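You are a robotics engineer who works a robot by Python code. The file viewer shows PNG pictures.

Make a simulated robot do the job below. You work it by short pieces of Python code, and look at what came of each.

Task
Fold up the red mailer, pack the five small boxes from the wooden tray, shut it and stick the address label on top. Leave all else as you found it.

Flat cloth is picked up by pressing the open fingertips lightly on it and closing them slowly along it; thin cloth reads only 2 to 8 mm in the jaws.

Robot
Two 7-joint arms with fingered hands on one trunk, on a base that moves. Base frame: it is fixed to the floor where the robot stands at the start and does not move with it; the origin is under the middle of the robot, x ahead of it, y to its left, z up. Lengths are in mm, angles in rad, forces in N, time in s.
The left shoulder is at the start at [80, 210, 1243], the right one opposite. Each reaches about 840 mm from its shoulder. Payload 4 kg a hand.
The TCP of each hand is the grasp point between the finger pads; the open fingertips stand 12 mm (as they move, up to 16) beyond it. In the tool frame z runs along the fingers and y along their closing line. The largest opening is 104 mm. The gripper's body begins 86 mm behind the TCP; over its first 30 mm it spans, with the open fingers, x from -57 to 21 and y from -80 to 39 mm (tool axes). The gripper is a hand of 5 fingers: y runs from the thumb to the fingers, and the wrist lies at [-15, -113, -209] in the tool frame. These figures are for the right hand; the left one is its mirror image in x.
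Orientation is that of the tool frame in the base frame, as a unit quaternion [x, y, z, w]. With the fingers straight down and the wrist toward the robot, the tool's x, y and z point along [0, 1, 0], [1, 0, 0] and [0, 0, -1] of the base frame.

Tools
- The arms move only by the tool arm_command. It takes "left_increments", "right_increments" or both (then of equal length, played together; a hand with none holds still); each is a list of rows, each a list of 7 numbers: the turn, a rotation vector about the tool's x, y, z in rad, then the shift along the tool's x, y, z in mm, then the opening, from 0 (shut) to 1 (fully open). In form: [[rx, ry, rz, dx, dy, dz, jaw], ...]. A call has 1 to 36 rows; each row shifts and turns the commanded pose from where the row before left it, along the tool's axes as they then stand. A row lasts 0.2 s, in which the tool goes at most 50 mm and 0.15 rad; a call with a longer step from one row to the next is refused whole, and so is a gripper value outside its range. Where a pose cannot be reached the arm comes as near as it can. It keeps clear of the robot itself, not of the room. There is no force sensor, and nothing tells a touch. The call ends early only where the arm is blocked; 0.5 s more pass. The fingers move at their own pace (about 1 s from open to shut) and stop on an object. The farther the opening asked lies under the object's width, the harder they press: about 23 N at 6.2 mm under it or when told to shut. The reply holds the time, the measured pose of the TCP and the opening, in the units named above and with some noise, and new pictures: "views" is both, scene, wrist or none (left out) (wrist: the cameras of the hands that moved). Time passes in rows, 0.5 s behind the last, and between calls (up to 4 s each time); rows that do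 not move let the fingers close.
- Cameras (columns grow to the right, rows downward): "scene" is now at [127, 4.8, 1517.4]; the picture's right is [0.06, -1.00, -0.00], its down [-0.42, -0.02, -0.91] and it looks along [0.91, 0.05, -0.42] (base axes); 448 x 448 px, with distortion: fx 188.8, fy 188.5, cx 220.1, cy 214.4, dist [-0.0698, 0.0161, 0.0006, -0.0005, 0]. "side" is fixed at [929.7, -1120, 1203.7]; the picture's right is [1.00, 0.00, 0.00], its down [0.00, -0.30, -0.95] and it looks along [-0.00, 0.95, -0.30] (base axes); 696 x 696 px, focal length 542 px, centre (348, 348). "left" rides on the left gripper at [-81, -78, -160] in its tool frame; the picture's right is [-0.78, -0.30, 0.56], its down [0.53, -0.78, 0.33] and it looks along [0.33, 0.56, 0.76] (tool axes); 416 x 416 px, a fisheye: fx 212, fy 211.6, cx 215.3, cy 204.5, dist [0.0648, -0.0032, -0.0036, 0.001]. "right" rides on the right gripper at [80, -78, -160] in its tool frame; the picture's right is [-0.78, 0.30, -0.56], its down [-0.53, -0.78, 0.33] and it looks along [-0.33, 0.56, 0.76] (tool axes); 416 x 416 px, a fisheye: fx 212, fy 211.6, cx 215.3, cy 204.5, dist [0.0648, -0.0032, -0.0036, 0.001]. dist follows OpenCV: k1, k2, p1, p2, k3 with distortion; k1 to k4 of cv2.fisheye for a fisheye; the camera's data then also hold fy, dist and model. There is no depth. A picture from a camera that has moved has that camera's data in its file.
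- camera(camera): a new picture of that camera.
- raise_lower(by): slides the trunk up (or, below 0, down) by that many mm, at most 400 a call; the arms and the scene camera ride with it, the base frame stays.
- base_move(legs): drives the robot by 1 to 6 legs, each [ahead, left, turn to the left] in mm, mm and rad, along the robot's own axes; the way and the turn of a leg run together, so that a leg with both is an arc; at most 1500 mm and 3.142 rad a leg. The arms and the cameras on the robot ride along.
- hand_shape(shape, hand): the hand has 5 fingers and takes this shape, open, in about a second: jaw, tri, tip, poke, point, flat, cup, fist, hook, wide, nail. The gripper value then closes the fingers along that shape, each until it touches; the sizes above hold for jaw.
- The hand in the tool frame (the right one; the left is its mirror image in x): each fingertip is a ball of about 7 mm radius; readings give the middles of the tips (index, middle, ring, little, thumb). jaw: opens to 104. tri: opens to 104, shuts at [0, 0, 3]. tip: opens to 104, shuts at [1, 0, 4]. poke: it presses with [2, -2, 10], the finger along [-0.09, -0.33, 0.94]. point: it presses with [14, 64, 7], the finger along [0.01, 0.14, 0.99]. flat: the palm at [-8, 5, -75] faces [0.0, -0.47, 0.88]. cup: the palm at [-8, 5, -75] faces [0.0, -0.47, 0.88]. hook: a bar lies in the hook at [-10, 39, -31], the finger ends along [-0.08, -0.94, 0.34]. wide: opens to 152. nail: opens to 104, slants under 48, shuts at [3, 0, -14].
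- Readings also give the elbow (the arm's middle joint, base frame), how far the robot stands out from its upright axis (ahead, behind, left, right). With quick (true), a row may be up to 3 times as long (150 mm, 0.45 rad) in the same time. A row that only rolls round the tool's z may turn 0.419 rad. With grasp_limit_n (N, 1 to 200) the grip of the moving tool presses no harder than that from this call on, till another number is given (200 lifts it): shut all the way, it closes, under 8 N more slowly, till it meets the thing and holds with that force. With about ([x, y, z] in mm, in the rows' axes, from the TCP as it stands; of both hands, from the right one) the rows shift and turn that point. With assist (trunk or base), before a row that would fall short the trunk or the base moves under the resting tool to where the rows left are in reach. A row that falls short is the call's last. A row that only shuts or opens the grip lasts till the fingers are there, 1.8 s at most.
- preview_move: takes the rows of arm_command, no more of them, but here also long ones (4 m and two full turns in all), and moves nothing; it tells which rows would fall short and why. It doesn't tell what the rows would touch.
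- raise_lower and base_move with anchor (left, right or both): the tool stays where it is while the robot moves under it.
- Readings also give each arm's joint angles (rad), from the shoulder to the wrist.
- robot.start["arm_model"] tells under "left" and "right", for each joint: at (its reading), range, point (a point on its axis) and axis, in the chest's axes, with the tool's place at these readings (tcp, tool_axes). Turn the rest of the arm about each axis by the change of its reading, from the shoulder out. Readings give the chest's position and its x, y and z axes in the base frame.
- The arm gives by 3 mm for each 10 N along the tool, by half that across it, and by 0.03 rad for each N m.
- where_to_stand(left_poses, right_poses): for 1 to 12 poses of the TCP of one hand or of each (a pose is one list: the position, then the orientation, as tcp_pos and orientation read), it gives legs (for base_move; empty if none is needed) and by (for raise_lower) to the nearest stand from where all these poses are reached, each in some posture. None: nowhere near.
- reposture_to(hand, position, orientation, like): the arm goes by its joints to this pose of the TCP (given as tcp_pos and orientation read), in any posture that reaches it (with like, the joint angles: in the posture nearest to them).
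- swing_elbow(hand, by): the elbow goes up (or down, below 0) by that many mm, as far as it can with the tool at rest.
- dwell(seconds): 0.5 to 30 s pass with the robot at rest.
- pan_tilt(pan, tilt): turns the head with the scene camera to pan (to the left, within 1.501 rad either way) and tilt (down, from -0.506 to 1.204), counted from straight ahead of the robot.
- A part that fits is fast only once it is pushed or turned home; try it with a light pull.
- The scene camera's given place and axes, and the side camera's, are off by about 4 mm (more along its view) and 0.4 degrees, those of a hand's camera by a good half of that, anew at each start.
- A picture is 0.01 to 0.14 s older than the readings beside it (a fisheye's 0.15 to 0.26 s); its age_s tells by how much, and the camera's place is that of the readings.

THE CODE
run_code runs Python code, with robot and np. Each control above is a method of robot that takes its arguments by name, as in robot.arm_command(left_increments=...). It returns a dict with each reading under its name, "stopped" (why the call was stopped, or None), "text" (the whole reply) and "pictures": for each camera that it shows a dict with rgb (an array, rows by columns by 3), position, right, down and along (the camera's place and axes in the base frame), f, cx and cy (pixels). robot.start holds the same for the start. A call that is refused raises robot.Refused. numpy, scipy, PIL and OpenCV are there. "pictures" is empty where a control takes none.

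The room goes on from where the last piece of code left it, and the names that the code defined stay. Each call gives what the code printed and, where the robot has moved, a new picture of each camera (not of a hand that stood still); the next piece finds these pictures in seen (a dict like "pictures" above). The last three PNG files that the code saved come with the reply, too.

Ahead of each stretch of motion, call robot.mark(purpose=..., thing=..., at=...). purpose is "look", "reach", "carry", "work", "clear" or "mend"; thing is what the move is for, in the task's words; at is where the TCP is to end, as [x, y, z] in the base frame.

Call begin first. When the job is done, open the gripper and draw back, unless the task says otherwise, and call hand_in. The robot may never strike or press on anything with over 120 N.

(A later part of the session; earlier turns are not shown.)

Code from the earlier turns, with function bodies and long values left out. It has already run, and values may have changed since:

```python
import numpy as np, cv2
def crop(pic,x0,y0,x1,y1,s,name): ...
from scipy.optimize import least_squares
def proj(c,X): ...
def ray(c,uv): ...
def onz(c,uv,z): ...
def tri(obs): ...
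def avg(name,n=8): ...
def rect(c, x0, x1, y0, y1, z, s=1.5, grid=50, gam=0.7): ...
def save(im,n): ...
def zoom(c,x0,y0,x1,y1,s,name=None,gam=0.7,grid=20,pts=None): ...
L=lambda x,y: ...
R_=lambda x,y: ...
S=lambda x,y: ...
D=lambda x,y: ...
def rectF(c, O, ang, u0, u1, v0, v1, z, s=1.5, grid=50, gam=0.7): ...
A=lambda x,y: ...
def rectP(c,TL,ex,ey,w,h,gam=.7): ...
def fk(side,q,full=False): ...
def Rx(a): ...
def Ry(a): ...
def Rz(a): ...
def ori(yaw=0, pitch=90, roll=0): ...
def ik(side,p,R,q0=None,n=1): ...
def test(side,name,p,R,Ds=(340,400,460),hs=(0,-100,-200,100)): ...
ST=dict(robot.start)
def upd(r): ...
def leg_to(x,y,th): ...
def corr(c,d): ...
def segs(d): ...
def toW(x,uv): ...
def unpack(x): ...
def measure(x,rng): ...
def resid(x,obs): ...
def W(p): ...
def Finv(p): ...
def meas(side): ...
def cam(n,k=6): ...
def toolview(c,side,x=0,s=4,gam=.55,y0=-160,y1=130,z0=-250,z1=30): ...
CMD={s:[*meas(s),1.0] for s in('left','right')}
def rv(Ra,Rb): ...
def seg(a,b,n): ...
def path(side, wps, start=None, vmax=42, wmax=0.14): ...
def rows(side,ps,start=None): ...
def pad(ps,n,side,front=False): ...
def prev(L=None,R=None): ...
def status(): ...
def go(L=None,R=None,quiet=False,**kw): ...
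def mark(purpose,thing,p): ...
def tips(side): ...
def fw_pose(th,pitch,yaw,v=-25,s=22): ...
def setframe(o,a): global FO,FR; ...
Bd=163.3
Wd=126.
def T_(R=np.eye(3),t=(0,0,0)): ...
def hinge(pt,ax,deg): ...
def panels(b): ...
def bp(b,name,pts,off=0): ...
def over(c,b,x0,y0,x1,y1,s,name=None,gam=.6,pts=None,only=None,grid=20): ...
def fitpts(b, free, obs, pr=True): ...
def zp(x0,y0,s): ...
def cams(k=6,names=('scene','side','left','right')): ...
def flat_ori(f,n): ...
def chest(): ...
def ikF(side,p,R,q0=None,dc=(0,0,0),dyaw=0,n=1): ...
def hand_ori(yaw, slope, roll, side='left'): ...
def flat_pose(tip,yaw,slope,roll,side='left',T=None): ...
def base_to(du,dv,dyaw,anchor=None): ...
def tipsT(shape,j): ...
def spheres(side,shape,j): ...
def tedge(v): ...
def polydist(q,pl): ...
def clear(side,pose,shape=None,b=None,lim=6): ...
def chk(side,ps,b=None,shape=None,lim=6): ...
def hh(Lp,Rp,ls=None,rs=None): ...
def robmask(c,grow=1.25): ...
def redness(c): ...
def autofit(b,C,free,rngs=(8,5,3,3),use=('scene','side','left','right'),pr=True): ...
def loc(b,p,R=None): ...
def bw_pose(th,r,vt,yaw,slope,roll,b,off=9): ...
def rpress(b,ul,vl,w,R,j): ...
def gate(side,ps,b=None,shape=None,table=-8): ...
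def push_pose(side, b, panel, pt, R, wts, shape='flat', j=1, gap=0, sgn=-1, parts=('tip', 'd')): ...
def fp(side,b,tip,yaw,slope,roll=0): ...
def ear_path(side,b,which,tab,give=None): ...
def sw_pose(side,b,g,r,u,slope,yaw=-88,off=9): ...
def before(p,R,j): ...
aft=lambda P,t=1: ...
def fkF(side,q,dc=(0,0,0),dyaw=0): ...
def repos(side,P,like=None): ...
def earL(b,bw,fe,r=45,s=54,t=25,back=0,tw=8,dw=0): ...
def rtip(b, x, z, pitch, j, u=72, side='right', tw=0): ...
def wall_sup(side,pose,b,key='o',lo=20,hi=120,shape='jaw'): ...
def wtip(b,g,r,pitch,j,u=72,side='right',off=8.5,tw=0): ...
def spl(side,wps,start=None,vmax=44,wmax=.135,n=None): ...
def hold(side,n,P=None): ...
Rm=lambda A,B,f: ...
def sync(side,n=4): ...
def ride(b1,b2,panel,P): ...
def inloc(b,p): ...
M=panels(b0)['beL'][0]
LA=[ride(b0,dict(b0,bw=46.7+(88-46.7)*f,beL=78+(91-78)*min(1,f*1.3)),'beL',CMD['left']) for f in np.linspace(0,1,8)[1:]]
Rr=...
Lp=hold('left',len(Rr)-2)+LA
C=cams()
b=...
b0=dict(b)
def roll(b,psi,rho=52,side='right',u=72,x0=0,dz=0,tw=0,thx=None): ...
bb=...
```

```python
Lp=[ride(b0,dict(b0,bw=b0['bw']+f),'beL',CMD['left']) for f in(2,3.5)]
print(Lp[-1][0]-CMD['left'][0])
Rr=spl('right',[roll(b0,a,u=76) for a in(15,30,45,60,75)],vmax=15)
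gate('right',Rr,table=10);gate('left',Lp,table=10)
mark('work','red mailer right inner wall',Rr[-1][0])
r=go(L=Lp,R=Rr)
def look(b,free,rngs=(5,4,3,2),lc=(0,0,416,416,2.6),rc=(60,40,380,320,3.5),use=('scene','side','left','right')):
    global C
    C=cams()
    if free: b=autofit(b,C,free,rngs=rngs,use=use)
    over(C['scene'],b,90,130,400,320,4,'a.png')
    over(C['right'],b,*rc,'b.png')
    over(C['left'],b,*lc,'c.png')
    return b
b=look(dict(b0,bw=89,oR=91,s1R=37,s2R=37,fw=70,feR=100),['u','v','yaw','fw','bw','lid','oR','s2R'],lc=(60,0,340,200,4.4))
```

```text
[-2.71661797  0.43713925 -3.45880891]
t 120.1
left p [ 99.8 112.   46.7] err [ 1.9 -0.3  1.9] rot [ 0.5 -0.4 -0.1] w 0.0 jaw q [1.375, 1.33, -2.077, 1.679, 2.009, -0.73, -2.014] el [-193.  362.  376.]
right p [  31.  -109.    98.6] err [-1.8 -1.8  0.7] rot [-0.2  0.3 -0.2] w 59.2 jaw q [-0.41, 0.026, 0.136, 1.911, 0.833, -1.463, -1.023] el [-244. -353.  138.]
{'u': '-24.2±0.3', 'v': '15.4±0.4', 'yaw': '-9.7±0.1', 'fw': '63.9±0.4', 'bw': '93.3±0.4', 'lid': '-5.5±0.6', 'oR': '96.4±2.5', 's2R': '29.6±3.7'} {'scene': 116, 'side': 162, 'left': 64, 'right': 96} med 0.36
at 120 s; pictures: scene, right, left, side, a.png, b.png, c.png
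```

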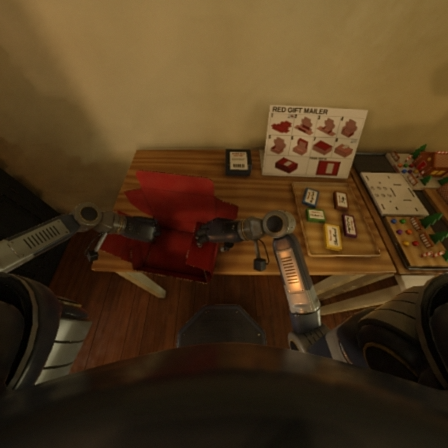

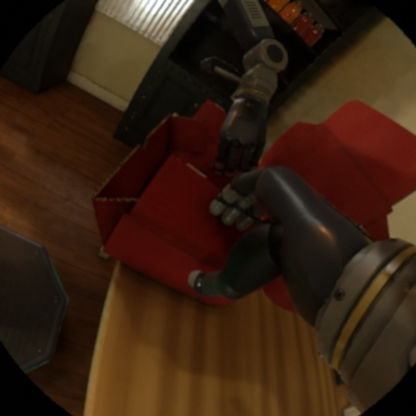

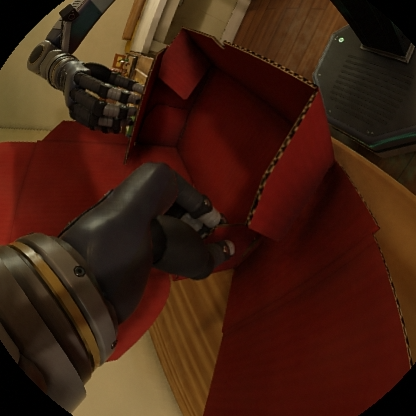

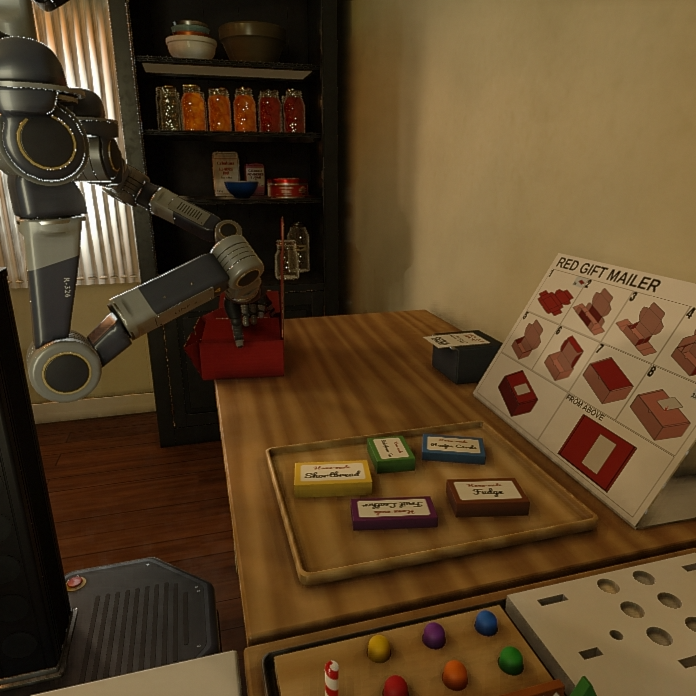

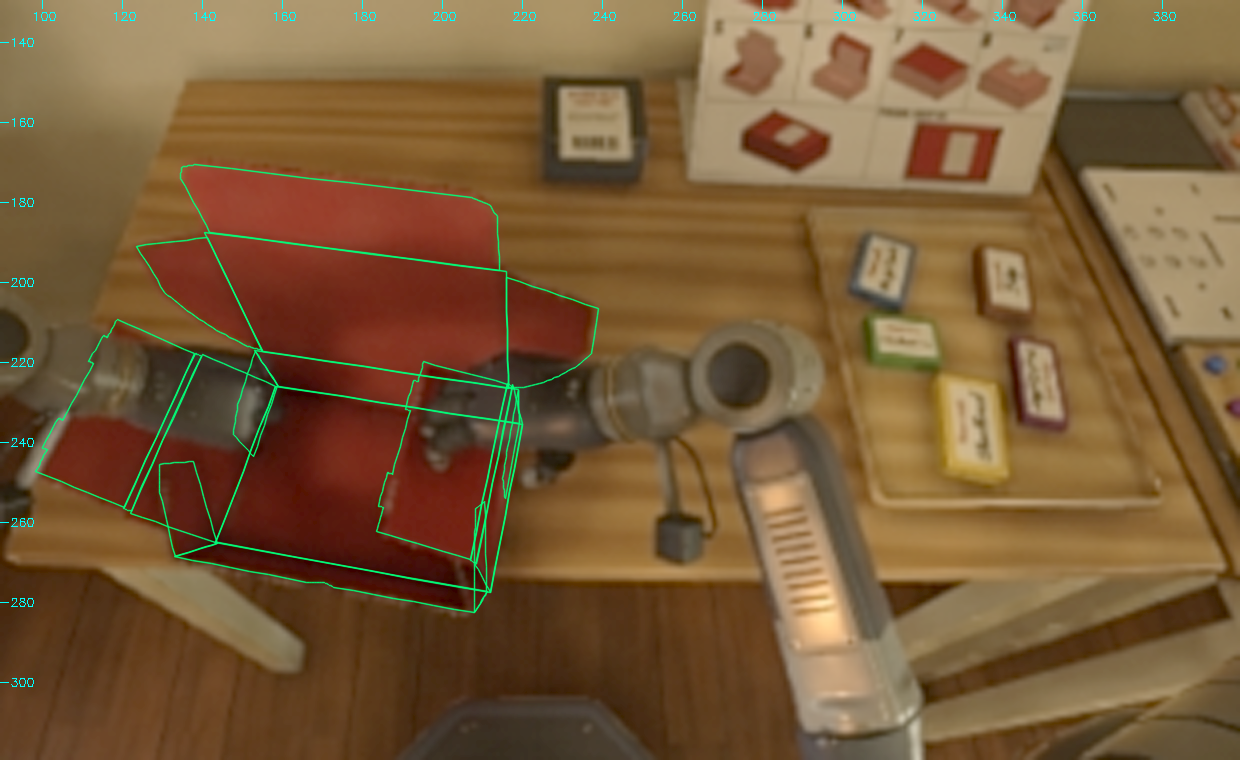

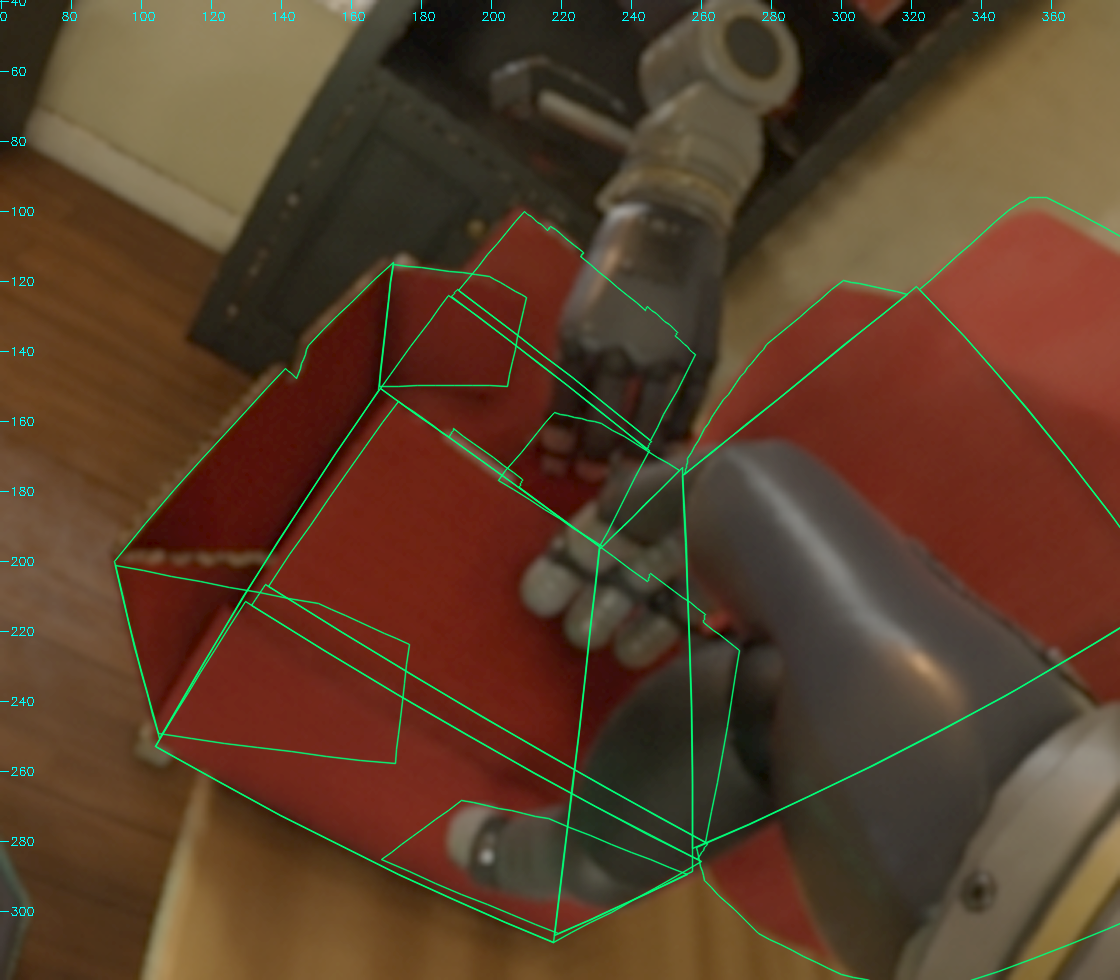

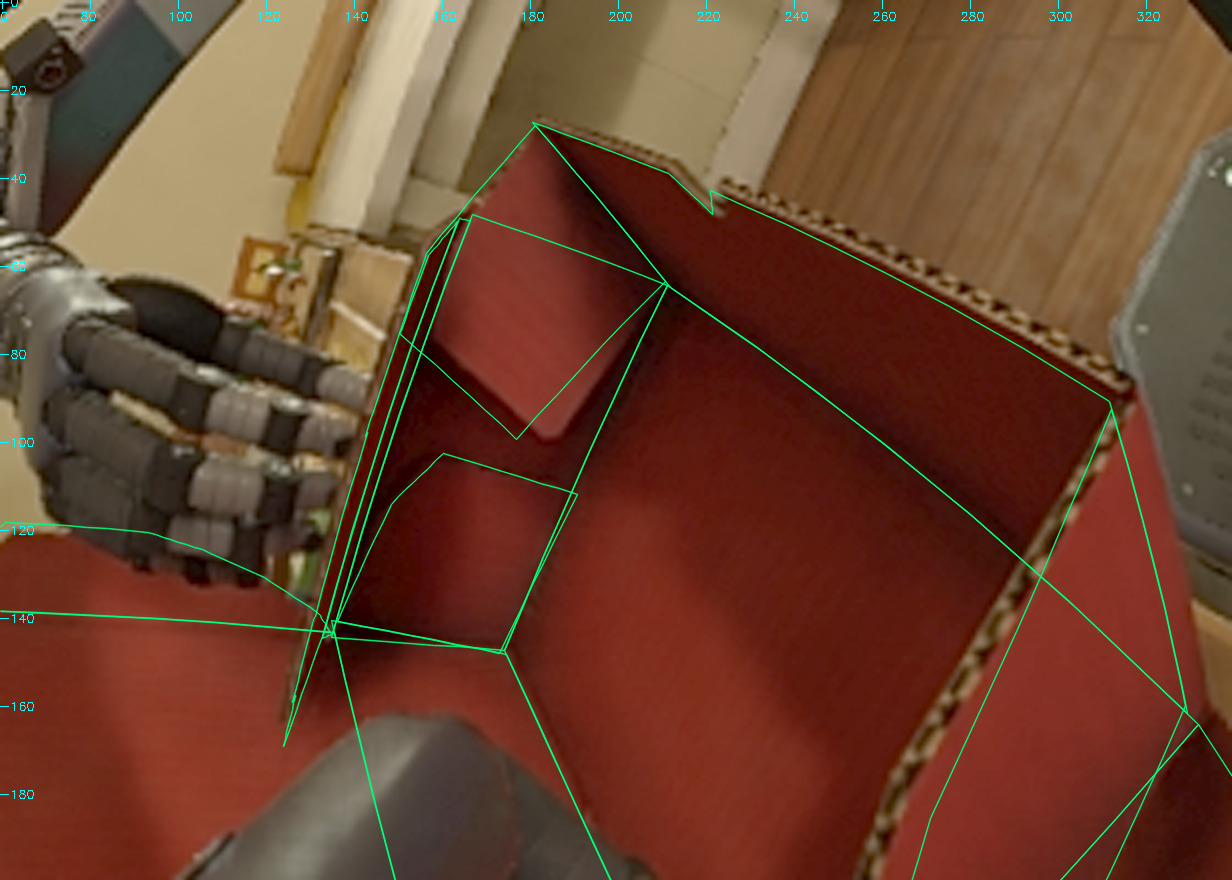

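```python
zoom(C['left'],110,15,250,175,7,'a.png')
zoom(C['right'],80,130,220,270,7,'b.png')
zoom(C['side'],175,275,315,395,7.5,'c.png')
```

```text
at 120 s; pictures: a.png, b.png, c.png
```

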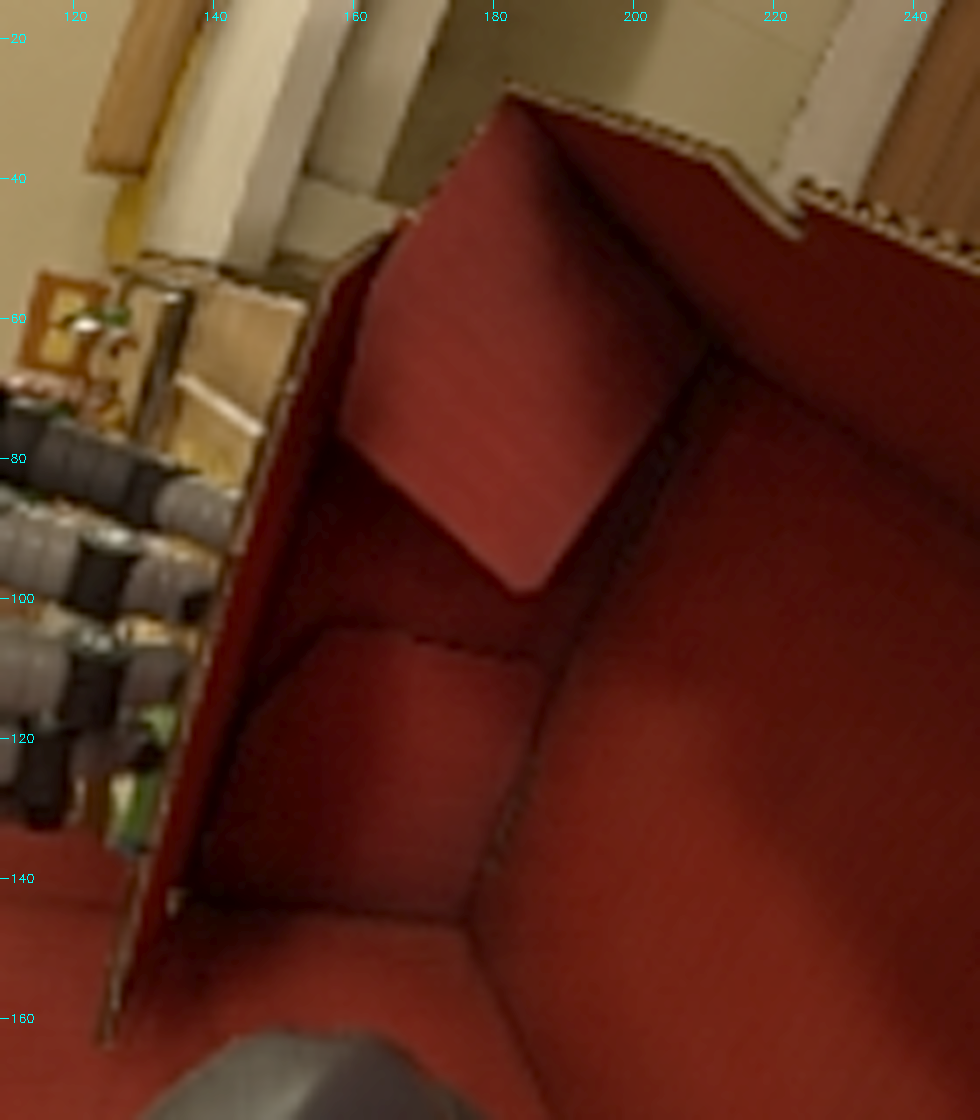

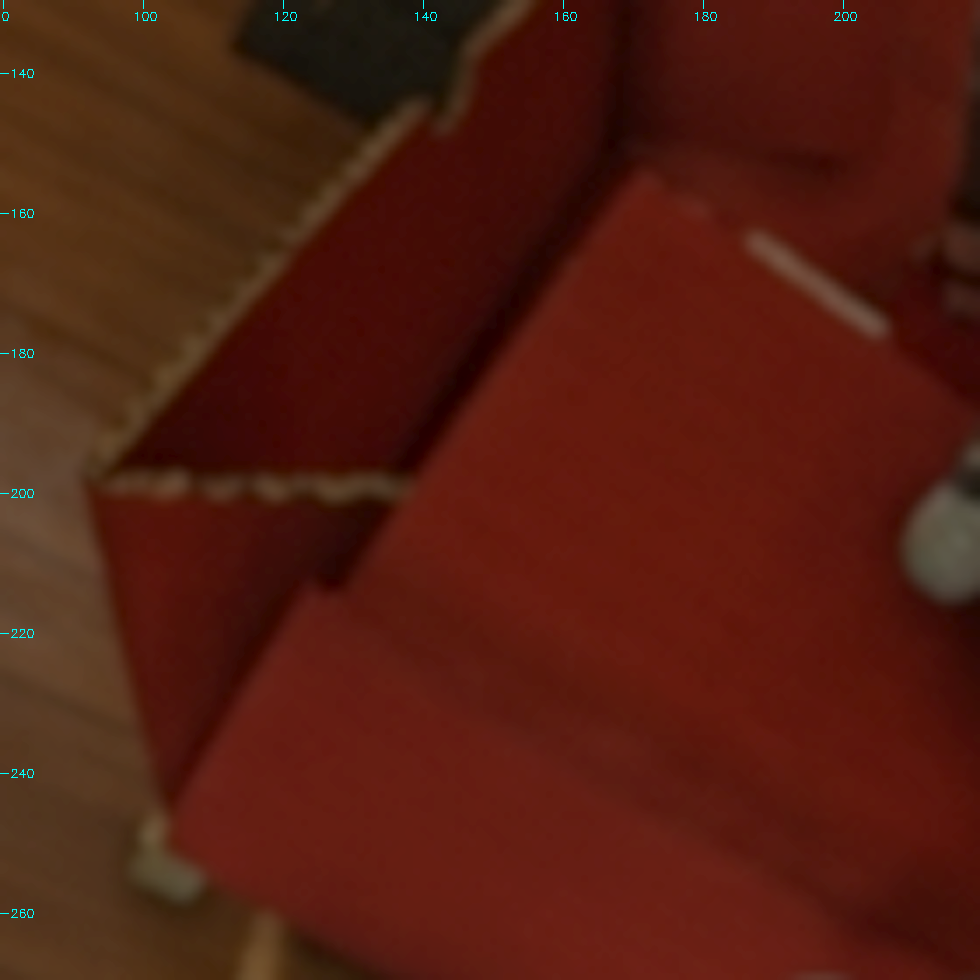

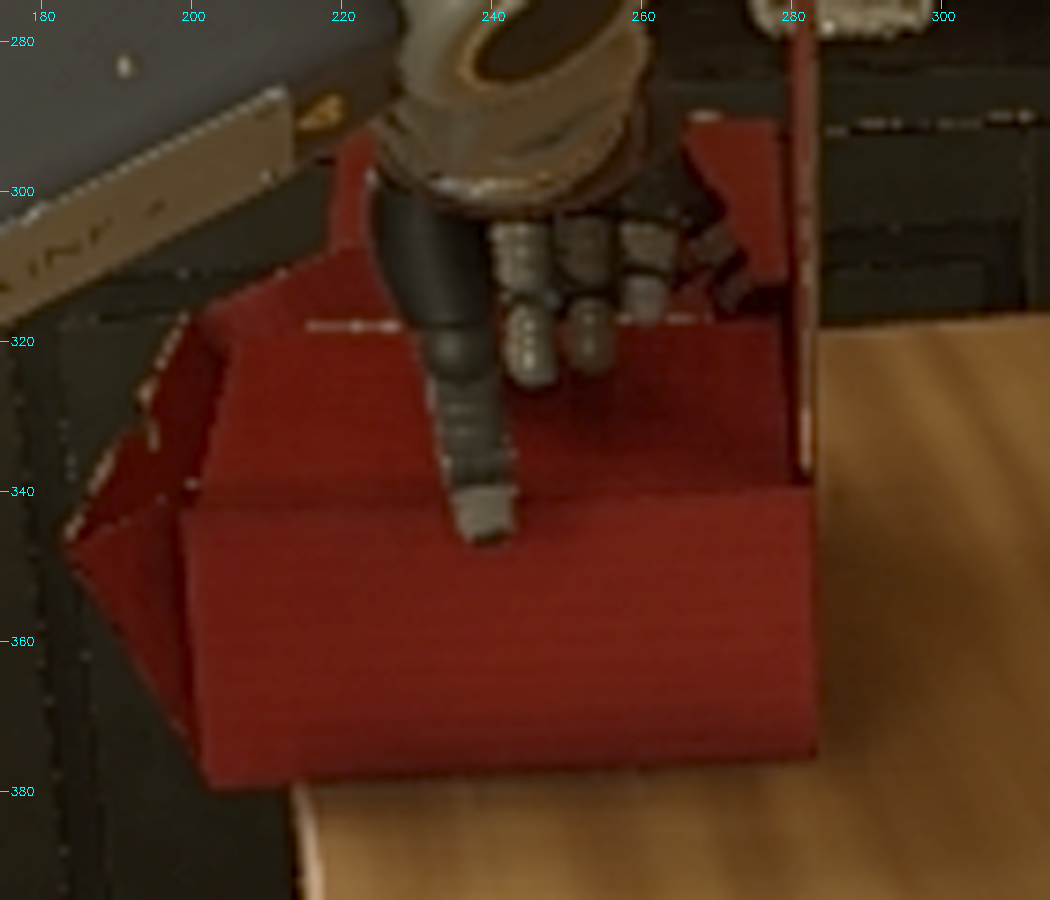

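```python
L_,R__,S_=C['left'],C['right'],C['side']
obs=[(L_,'feR',(-3,-200),(184,100)),(L_,'feR',(-60,-200),(157.5,76.5)),(L_,'fw',(-76.3,-123),(182.3,27.3)),(L_,'base',(0,-123),(212,64)),(L_,'base',(Bd,-123),(176.5,147)),
(L_,'iR',(158,-285),(124.7,163.5)),(L_,'iR',(5.5,-285),(156.5,53)),(L_,'beR',(223,-200),(156,103.5)),(L_,'beR',(166.5,-200),(187,109)),
(R__,'fw',(-76.3,-123),(92,197.5)),(R__,'oR',(0,-203),(123.5,212.5)),(R__,'base',(0,-126),(103,249)),(R__,'iR',(5.5,-285),(172,153.5)),
(S_,'oR',(0,-203),(198.8,342.5)),(S_,'oR',(Bd,-203),(283,339.5)),(S_,'base',(0,-126),(202,379)),(S_,'base',(Bd,-126),(283.5,375)),(S_,'fw',(-76.3,-123),(183.3,346.5))]
b1=fitpts(dict(b,feR=115,bw=90,lid=-2),['u','v','w','yaw','rol','fw','bw','feR','beR','oR','s2R'],obs)
print(bp(b1,'feR',[(-60,-200),(-71,-176)]).round(1), inloc(b1,bp(b1,'feR',[(-60,-200),(-71,-176),(-3,-200)])).round(1))
print(inloc(b1,bp(b1,'iR',[(5,-209.5),(5,-285)])).round(1))
print(inloc(b1,tips('right')).round(1))
over(C['left'],b1,110,15,250,175,7,'a.png')
```

```text
{'u': -26.6, 'v': 18.2, 'w': -1.4, 'yaw': -9.8, 'rol': -0.3, 'fw': 65.1, 'bw': 87.6, 'feR': 113.0, 'beR': 87.8, 'oR': 91.1, 's2R': 33.9} [ 0.6  0.8 -0.8 -0.5 -0.7 -0.8  1.6 -0.5 -0.7  0.5 -1.5  1.4 -0.5  0.8
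 -0.6 -0.4  0.5  0.3  0.3 -0.7  0.8  0.3 -0.6  0.7 -1.9  0.4  0.5  0.1
 -1.3  0.6  0.2 -0.1 -0.6  0.9 -0.1  0.1]
[[ -3.8 -79.6  84.8]
 [-29.7 -84.6  85.5]] [[  39.1  -92.5   84.8]
 [  14.4 -101.9   85.5]
 [  63.   -92.8   33.1]]
[[   5.  -120.2   82.8]
 [   5.   -48.3  105.8]]
[[  71.7  -79.   106. ]
 [  88.8  -78.9  106.6]
 [ 103.9  -80.2  109.4]
 [ 120.4  -81.4  121.4]
 [  77.9 -149.7   84.8]]
at 120 s; pictures: a.png
```

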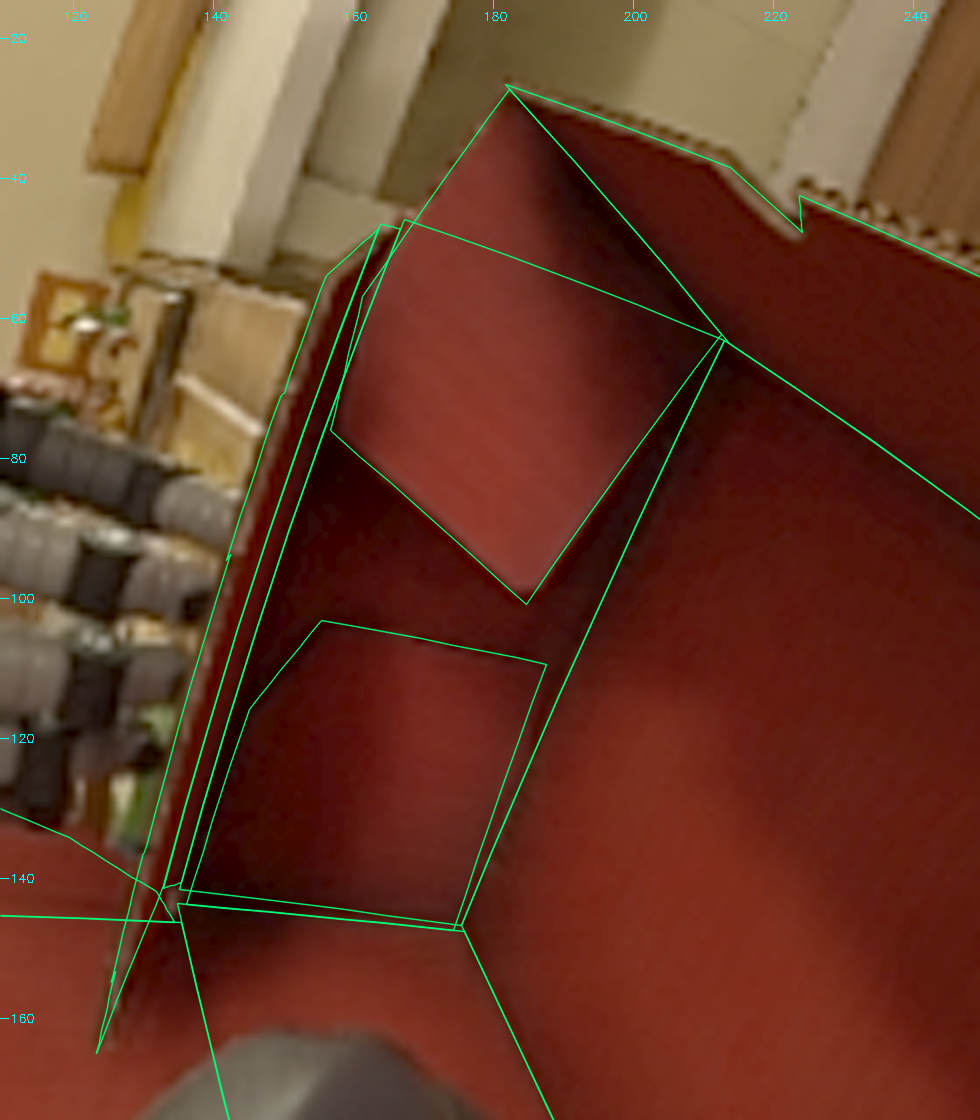

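```python
b0=dict(b1,u=-25.8,v=17.2,w=0,rol=0,lid=-1)
print(inloc(b0,CMD['right'][0]+CMD['right'][1]@tipsT('jaw',CMD['right'][2])[1]).round(1),CMD['right'][2])
def rt2(b,x,z,pi,thx,u=77,side='right',tw=0):
    j=((x-thx)/np.sin(np.radians(pi))-15)/104
    return rtip(b,x,z,pi,j,u,side,tw)
Rr=spl('right',[rt2(b0,45,97,76,-24),rt2(b0,40,87,79,-24)],vmax=8)
for p in Rr: print(p[0].round(),round(p[2],2))
gate('right',Rr,table=10)
mark('work','red mailer right inner wall',Rr[-1][0])
r=go(R=Rr)
b=look(dict(b0,s1R=47,s2R=47,fw=72),['u','v','yaw','fw','oR','s2R'],lc=(100,10,280,190,5.5),rc=(60,90,300,310,4.5))
```

```text
[ 89.5 -76.2 104.8] 0.5670360935158913
[  30. -111.   92.] 0.54
[  30. -113.   85.] 0.48
t 121.0
left p [ 98.4 112.7  45.7] err [0.6 0.3 0.9] rot [ 0.5 -0.3 -0.2] w 0.0 jaw q [1.372, 1.328, -2.077, 1.676, 2.009, -0.731, -2.016] el [-193.  362.  376.]
right p [  29.3 -108.4   95.6] err [-0.7  4.2 10.8] rot [-2.1 -0.2  0.2] w 43.5 jaw q [-0.433, 0.045, 0.11, 1.927, 0.74, -1.482, -0.953] el [-238. -353.  134.]
{'u': '-26.0±0.4', 'v': '14.9±0.4', 'yaw': '-9.4±0.1', 'fw': '67.0±0.4', 'oR': '104.4±0.8', 's2R': '47.0±26.7'} {'scene': 82, 'side': 115, 'left': 88, 'right': 110} med 0.47
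at 121 s; pictures: scene, right, side, a.png, b.png, c.png
```

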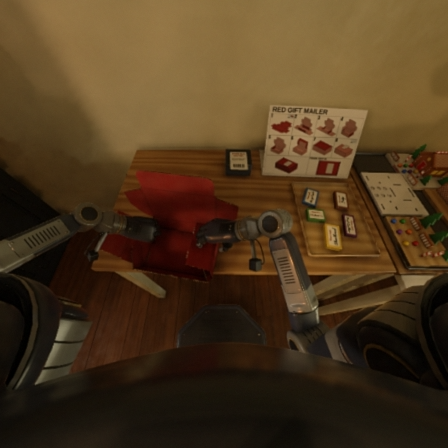

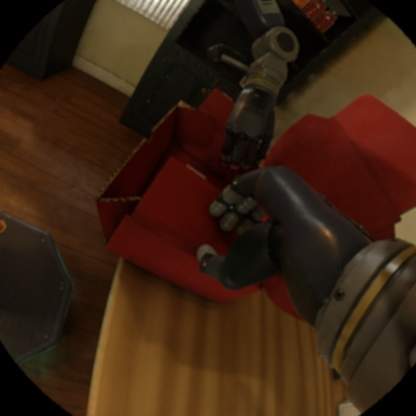

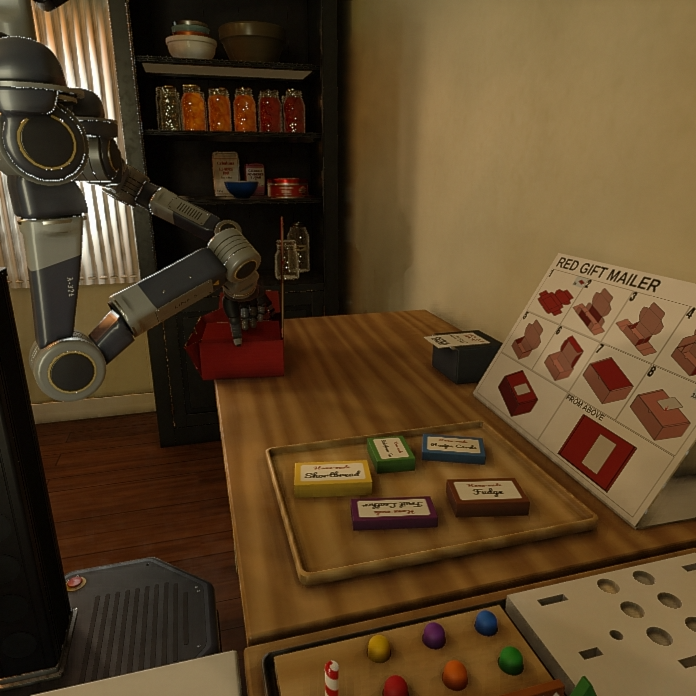

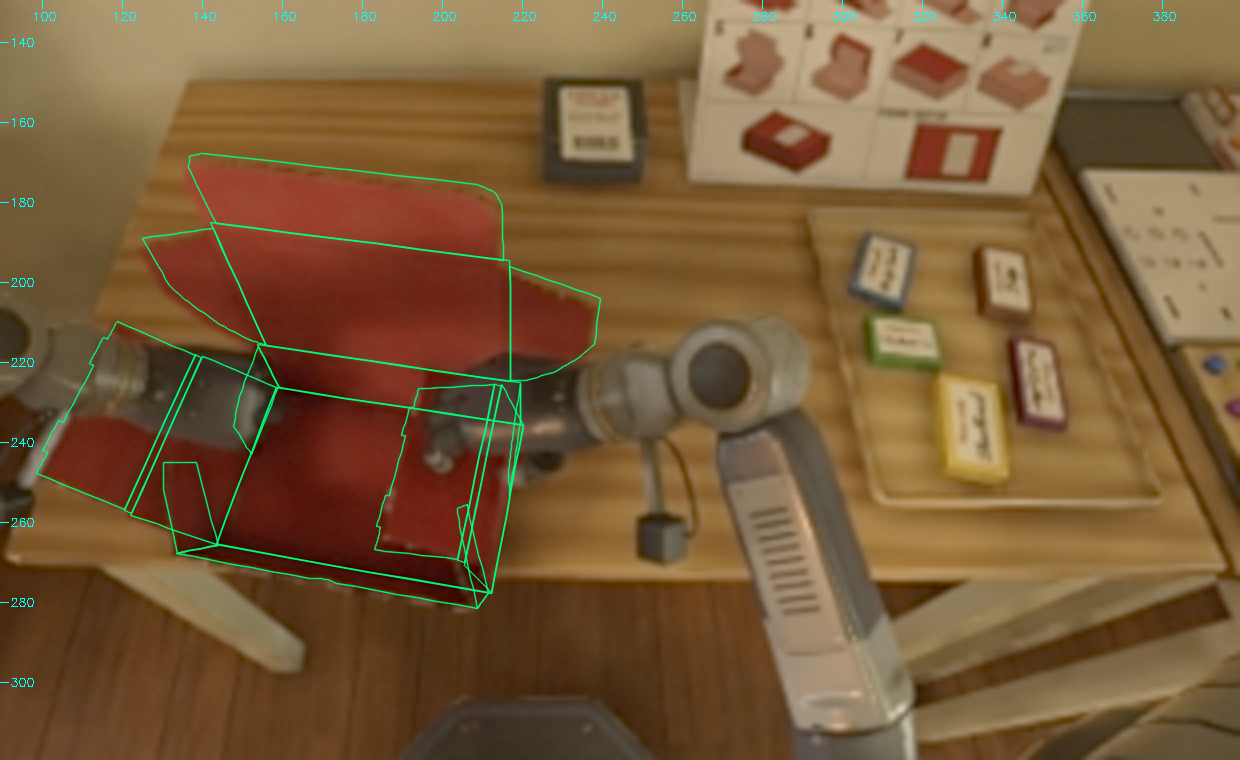

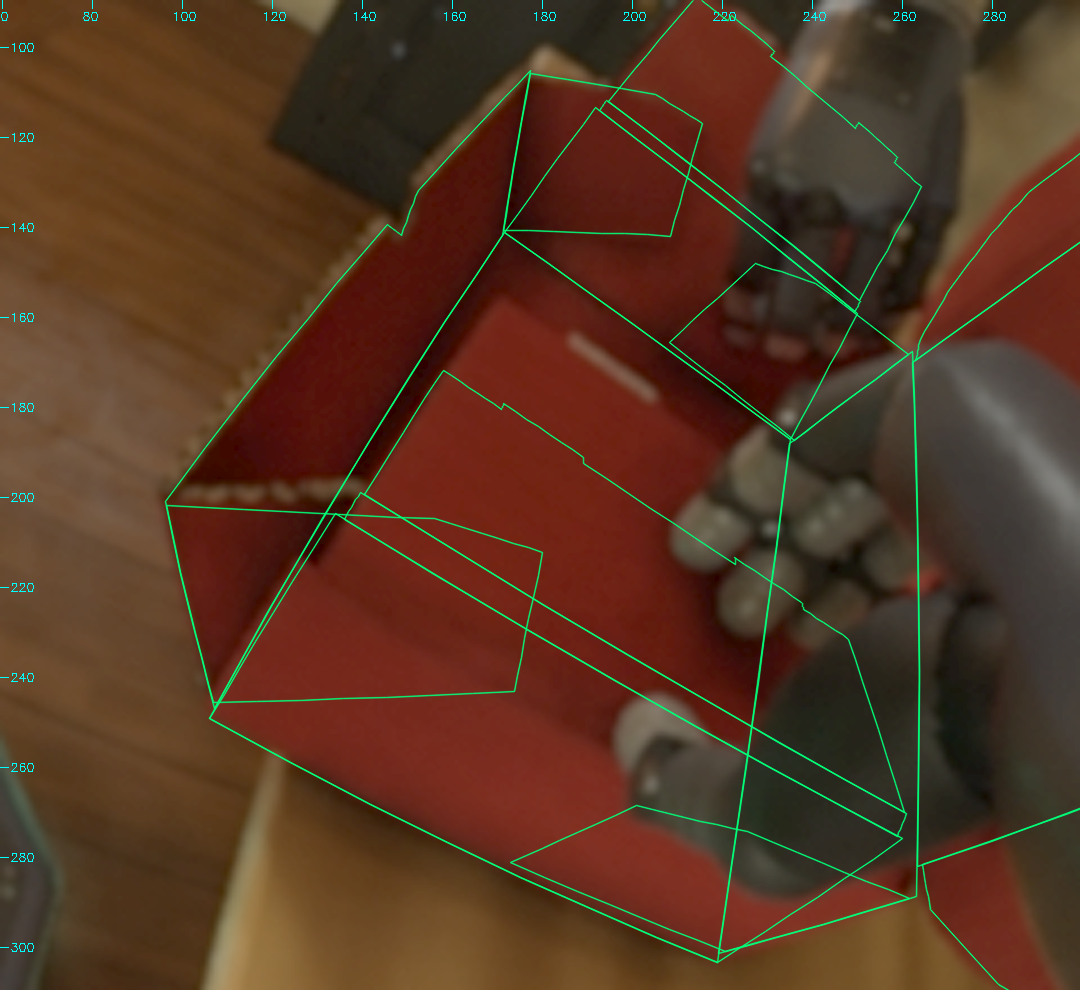

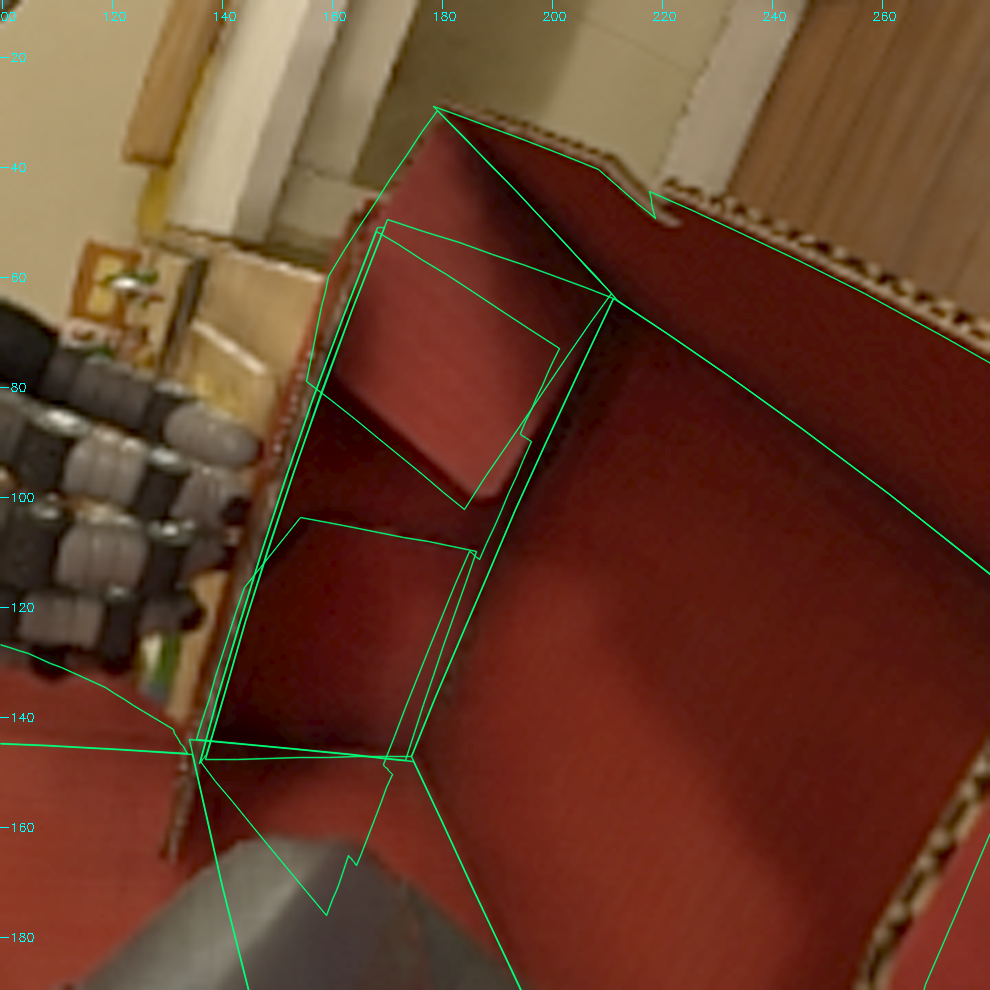

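```python
def it_pose(b,I,T,side='right',rl=0,fi=0):
    # I: index tip, T: thumb tip, as (u, x inward of the side crease, z)
    s=1 if side=='left' else -1
    cv=lambda a:np.array([a[0],s*(Wd-a[1]),a[2]],float);I=cv(I);T=cv(T);mir=np.array([-s,1,1])
    def mk(z): return ori(z[0],z[1])@Ry(rl*-s),tipsT('jaw',z[2])*mir
    def f(z):
        R,t=mk(z);return R@(t[4]-t[fi])-(T-I)
    d=I-T;z=least_squares(f,[np.degrees(np.arctan2(d[1],d[0])),80,.5]).x;R,t=mk(z)
    return (*loc(b,I-R@t[fi],R),float(z[2])),z
def pan(psi,rho,x0=0,off=8):
    a=np.radians(psi)
    return x0+6.5*np.sin(a/2)+rho*np.sin(a)-off*np.cos(a),78.5+6.5*np.cos(a/2)+rho*np.cos(a)+off*np.sin(a)
b0.update(u=-25.8,v=16.2,yaw=-9.6)
print(inloc(b0,tips('right')).round(1))
K=[((70,*pan(68,46)),(66,-26,92)),((60,*pan(66,50)),(22,-32,98)),((50,*pan(65,53)),(-22,-22,96)),((44,*pan(65,55)),(-48,4,82)),((42,*pan(65,55)),(-48,14,62)),
   ((42,*pan(66,55)),(-28,16,58)),((42,*pan(68,56)),(-8,16,60)),((42,*pan(85,58)),(-8,16,60)),((42,*pan(100,58)),(-8,16,58))]
PS=[]
q=np.array(ST['right_joint angles'])
for i,(I,T) in enumerate(K):
    P,z=it_pose(b0,I,T);PS.append(P)
    psi=[68,66,65,65,65,66,68,85,100][i]
    bb=dict(b0,oR=91,s1R=psi/2,s2R=psi/2,fw=63 if i<5 else(73 if i==5 else 90),feR=110 if i<6 else 88,bw=89)
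    q,e,el,wr=ikF('right',P[0],P[1],q)
    print(P[0].round(),z.round(2),clear('right',P,'jaw',bb,7),q.round(2),round(e,1))
```

```text
[[  71.3  -77.1   99.9]
 [  85.9  -84.2   99.5]
 [ 102.8  -81.5  102.7]
 [ 118.4  -82.7  115.3]
 [  74.6 -130.6   90.8]]
[  24. -112.  103.] [81.74 75.83  0.54] {'iR': ('f0tip', 1)} [-0.44 -0.03  0.1   2.01  0.68 -1.39 -0.83] 0.0
[  -3. -110.  108.] [60.05 80.51  0.7 ] {'iR': ('f0tip', 2)} [-0.54 -0.17 -0.12  2.19  0.16 -1.23 -0.23] 0.0
[ -29. -100.  108.] [40.83 79.57  0.84] {'iR': ('f0tip', 2)} [-0.64 -0.24 -0.38  2.22 -0.42 -1.23  0.41] 0.0
[-44. -84. 101.] [23.2  72.01  0.9 ] {'iR': ('f0tip', 2)} [-0.77 -0.18 -0.6   2.06 -0.93 -1.4   1.01] 0.0
[-45. -79.  91.] [18.23 61.1   0.92] {'fw': ('thtip', 7), 'iR': ('f0tip', 2)} [-0.83 -0.2  -0.66  1.91 -1.23 -1.41  1.3 ] 0.0
[-35. -80.  88.] [21.85 53.94  0.78] {'fw': ('thtip', 2), 'iR': ('f0tip', 2)} [-0.87 -0.29 -0.57  1.87 -1.39 -1.24  1.41] 0.0
[-25. -80.  89.] [30.62 49.08  0.64] {'fw': ('thtip', -1), 'feR': ('thtip', 7), 'iR': ('f0tip', 2)} [-0.94 -0.41 -0.39  1.89 -1.5  -0.94  1.49] 0.0
[-23. -76.  81.] [37.19 60.99  0.6 ] {'fw': ('thtip', -1), 'feR': ('thtip', 7), 'iR': ('f0tip', 1)} [-0.96 -0.38 -0.26  2.01 -1.02 -0.85  1.05] 0.0
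[-22. -75.  72.] [38.53 71.17  0.56] {'fw': ('thtip', 0), 'feR': ('thd', 6), 'iR': ('f1tip', -2)} [-0.95 -0.28 -0.21  2.04 -0.68 -1.    0.77] 0.0
at 121 s; pictures: none, as the robot has not moved
```

```python
K=[((71,*pan(68,47)),(72,-26,92)),((60,*pan(66,50)),(22,-32,98)),((50,*pan(65,53)),(-22,-22,97)),((44,*pan(65,54)),(-49,4,84)),((42,*pan(65,54)),(-49,14,63)),
   ((42,*pan(66,54)),(-28,16,64)),((42,*pan(68,54)),(-8,16,67))]
PS=[it_pose(b0,I,T)[0] for I,T in K]
R1=path('right',[PS[0]]);R2=spl('right',PS[1:5],start=R1[-1]);R3=spl('right',PS[5:],start=R2[-1],vmax=8)
Rr=R1+R2+R3
bb=dict(b0,oR=91,s1R=33,s2R=33,fw=63,feR=110,bw=89)
for p in Rr: print(p[0].round(),round(p[2],2),inloc(b0,p[0]+p[1]@tipsT('jaw',p[2])[4]).round(),clear('right',p,'jaw',bb,7))
print(robot.preview_move(right_increments=rows('right',Rr))['text'])
```

```text
[  28. -112.  103.] 0.55 [  72. -152.   92.] {'iR': ('f1tip', 0)}
[  20. -112.  105.] 0.6 [  58. -155.   94.] {'iR': ('f0tip', 1)}
[  10. -111.  107.] 0.64 [  44. -157.   96.] {'iR': ('f0tip', 1)}
[   1. -110.  108.] 0.69 [  28. -158.   98.] {'iR': ('f0tip', 2)}
[  -9. -109.  108.] 0.74 [  11. -157.   98.] {'iR': ('f0tip', 2)}
[ -21. -104.  108.] 0.79 [  -7. -153.   97.] {'iR': ('f0tip', 2)}
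[-30. -99. 108.] 0.84 [ -24. -147.   97.] {'iR': ('f0tip', 3)}
[-38. -93. 106.] 0.87 [ -37. -137.   92.] {'iR': ('f0tip', 3)}
[-44. -86. 103.] 0.89 [ -47. -126.   87.] {'iR': ('f0tip', 3)}
[-45. -82.  99.] 0.91 [ -50. -118.   77.] {'iR': ('f0tip', 3)}
[-45. -79.  91.] 0.92 [ -49. -112.   63.] {'iR': ('f0tip', 3)}
[-39. -80.  91.] 0.81 [ -35. -111.   63.] {'fw': ('thtip', -5), 'feR': ('thtip', 4), 'iR': ('f0tip', 2)}
[-32. -80.  91.] 0.69 [ -21. -110.   65.] {'fw': ('thd', 0), 'feR': ('thd', 0), 'iR': ('f0tip', 1)}
[-25. -81.  92.] 0.58 [  -8. -110.   67.] {'feR': ('thd', -7), 'iR': ('f0tip', 0)}
every row is in reach
right fingertips at the last pose, as now bent (base frame): [[667.0, -34.0, 910.0], [672.0, -52.0, 906.0], [682.0, -64.0, 910.0], [687.0, -81.0, 921.0], [625.0, -72.0, 869.0]]
at 121 s; pictures: scene, side
```

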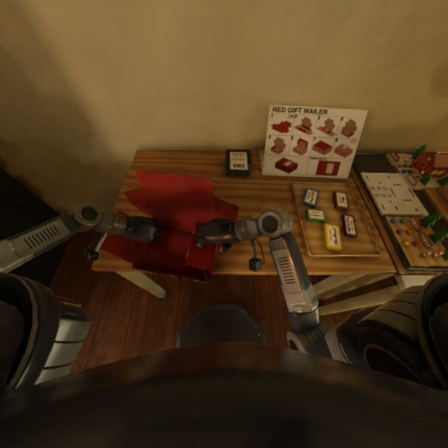

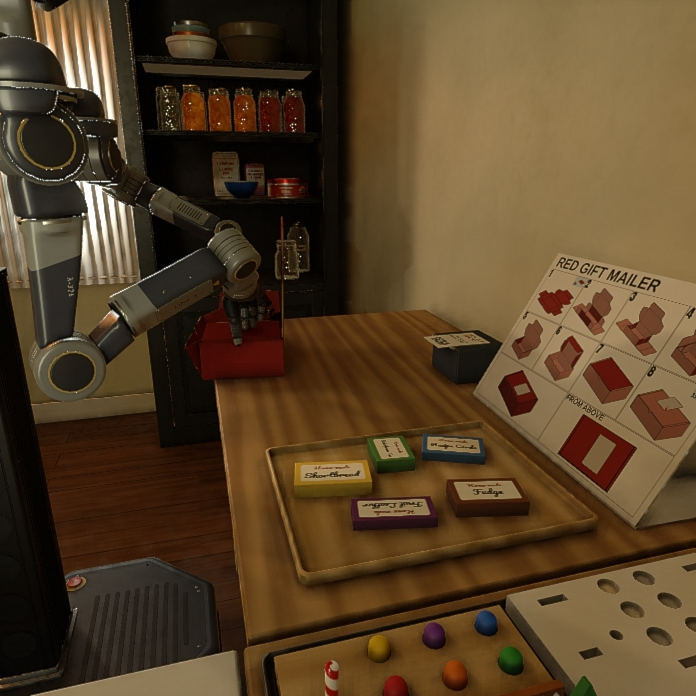

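```python
Ra=R1+R2[:-2]
gate('right',Ra,table=10)
mark('mend','red mailer front wall',Ra[-1][0])
r=go(R=Ra)
b=look(dict(b0,s1R=33,s2R=33,fw=64,oR=91,feR=110),['u','v','yaw','fw','bw','lid'],lc=(100,10,280,190,5.5),rc=(60,60,380,340,3.4))
print(inloc(b,tips('right')).round(1))
```

```text
t 123.6
left p [ 98.8 112.4  45.7] err [ 0.9 -0.   0.9] rot [ 0.5 -0.4 -0.1] w 0.0 jaw q [1.374, 1.33, -2.077, 1.677, 2.009, -0.731, -2.014] el [-193.  362.  376.]
right p [-43.6 -87.1 102.3] err [-0.  -0.8 -0.9] rot [-0.2  0.1  0.2] w 95.1 jaw q [-0.73, -0.197, -0.609, 2.101, -0.878, -1.391, 0.939] el [-280. -408.  148.]
{'u': '-25.5±0.3', 'v': '17.1±0.5', 'yaw': '-9.8±0.1', 'fw': '66.2±0.4', 'bw': '92.8±0.4', 'lid': '-5.3±0.6'} {'scene': 109, 'side': 172, 'left': 68, 'right': 126} med 0.48
[[  45.9  -76.9  113.4]
 [  51.7  -93.9  113. ]
 [  57.7 -108.   115.9]
 [  59.9 -124.5  132.8]
 [ -46.3 -128.    83.7]]
at 124 s; pictures: scene, right, side, a.png, b.png, c.png
```

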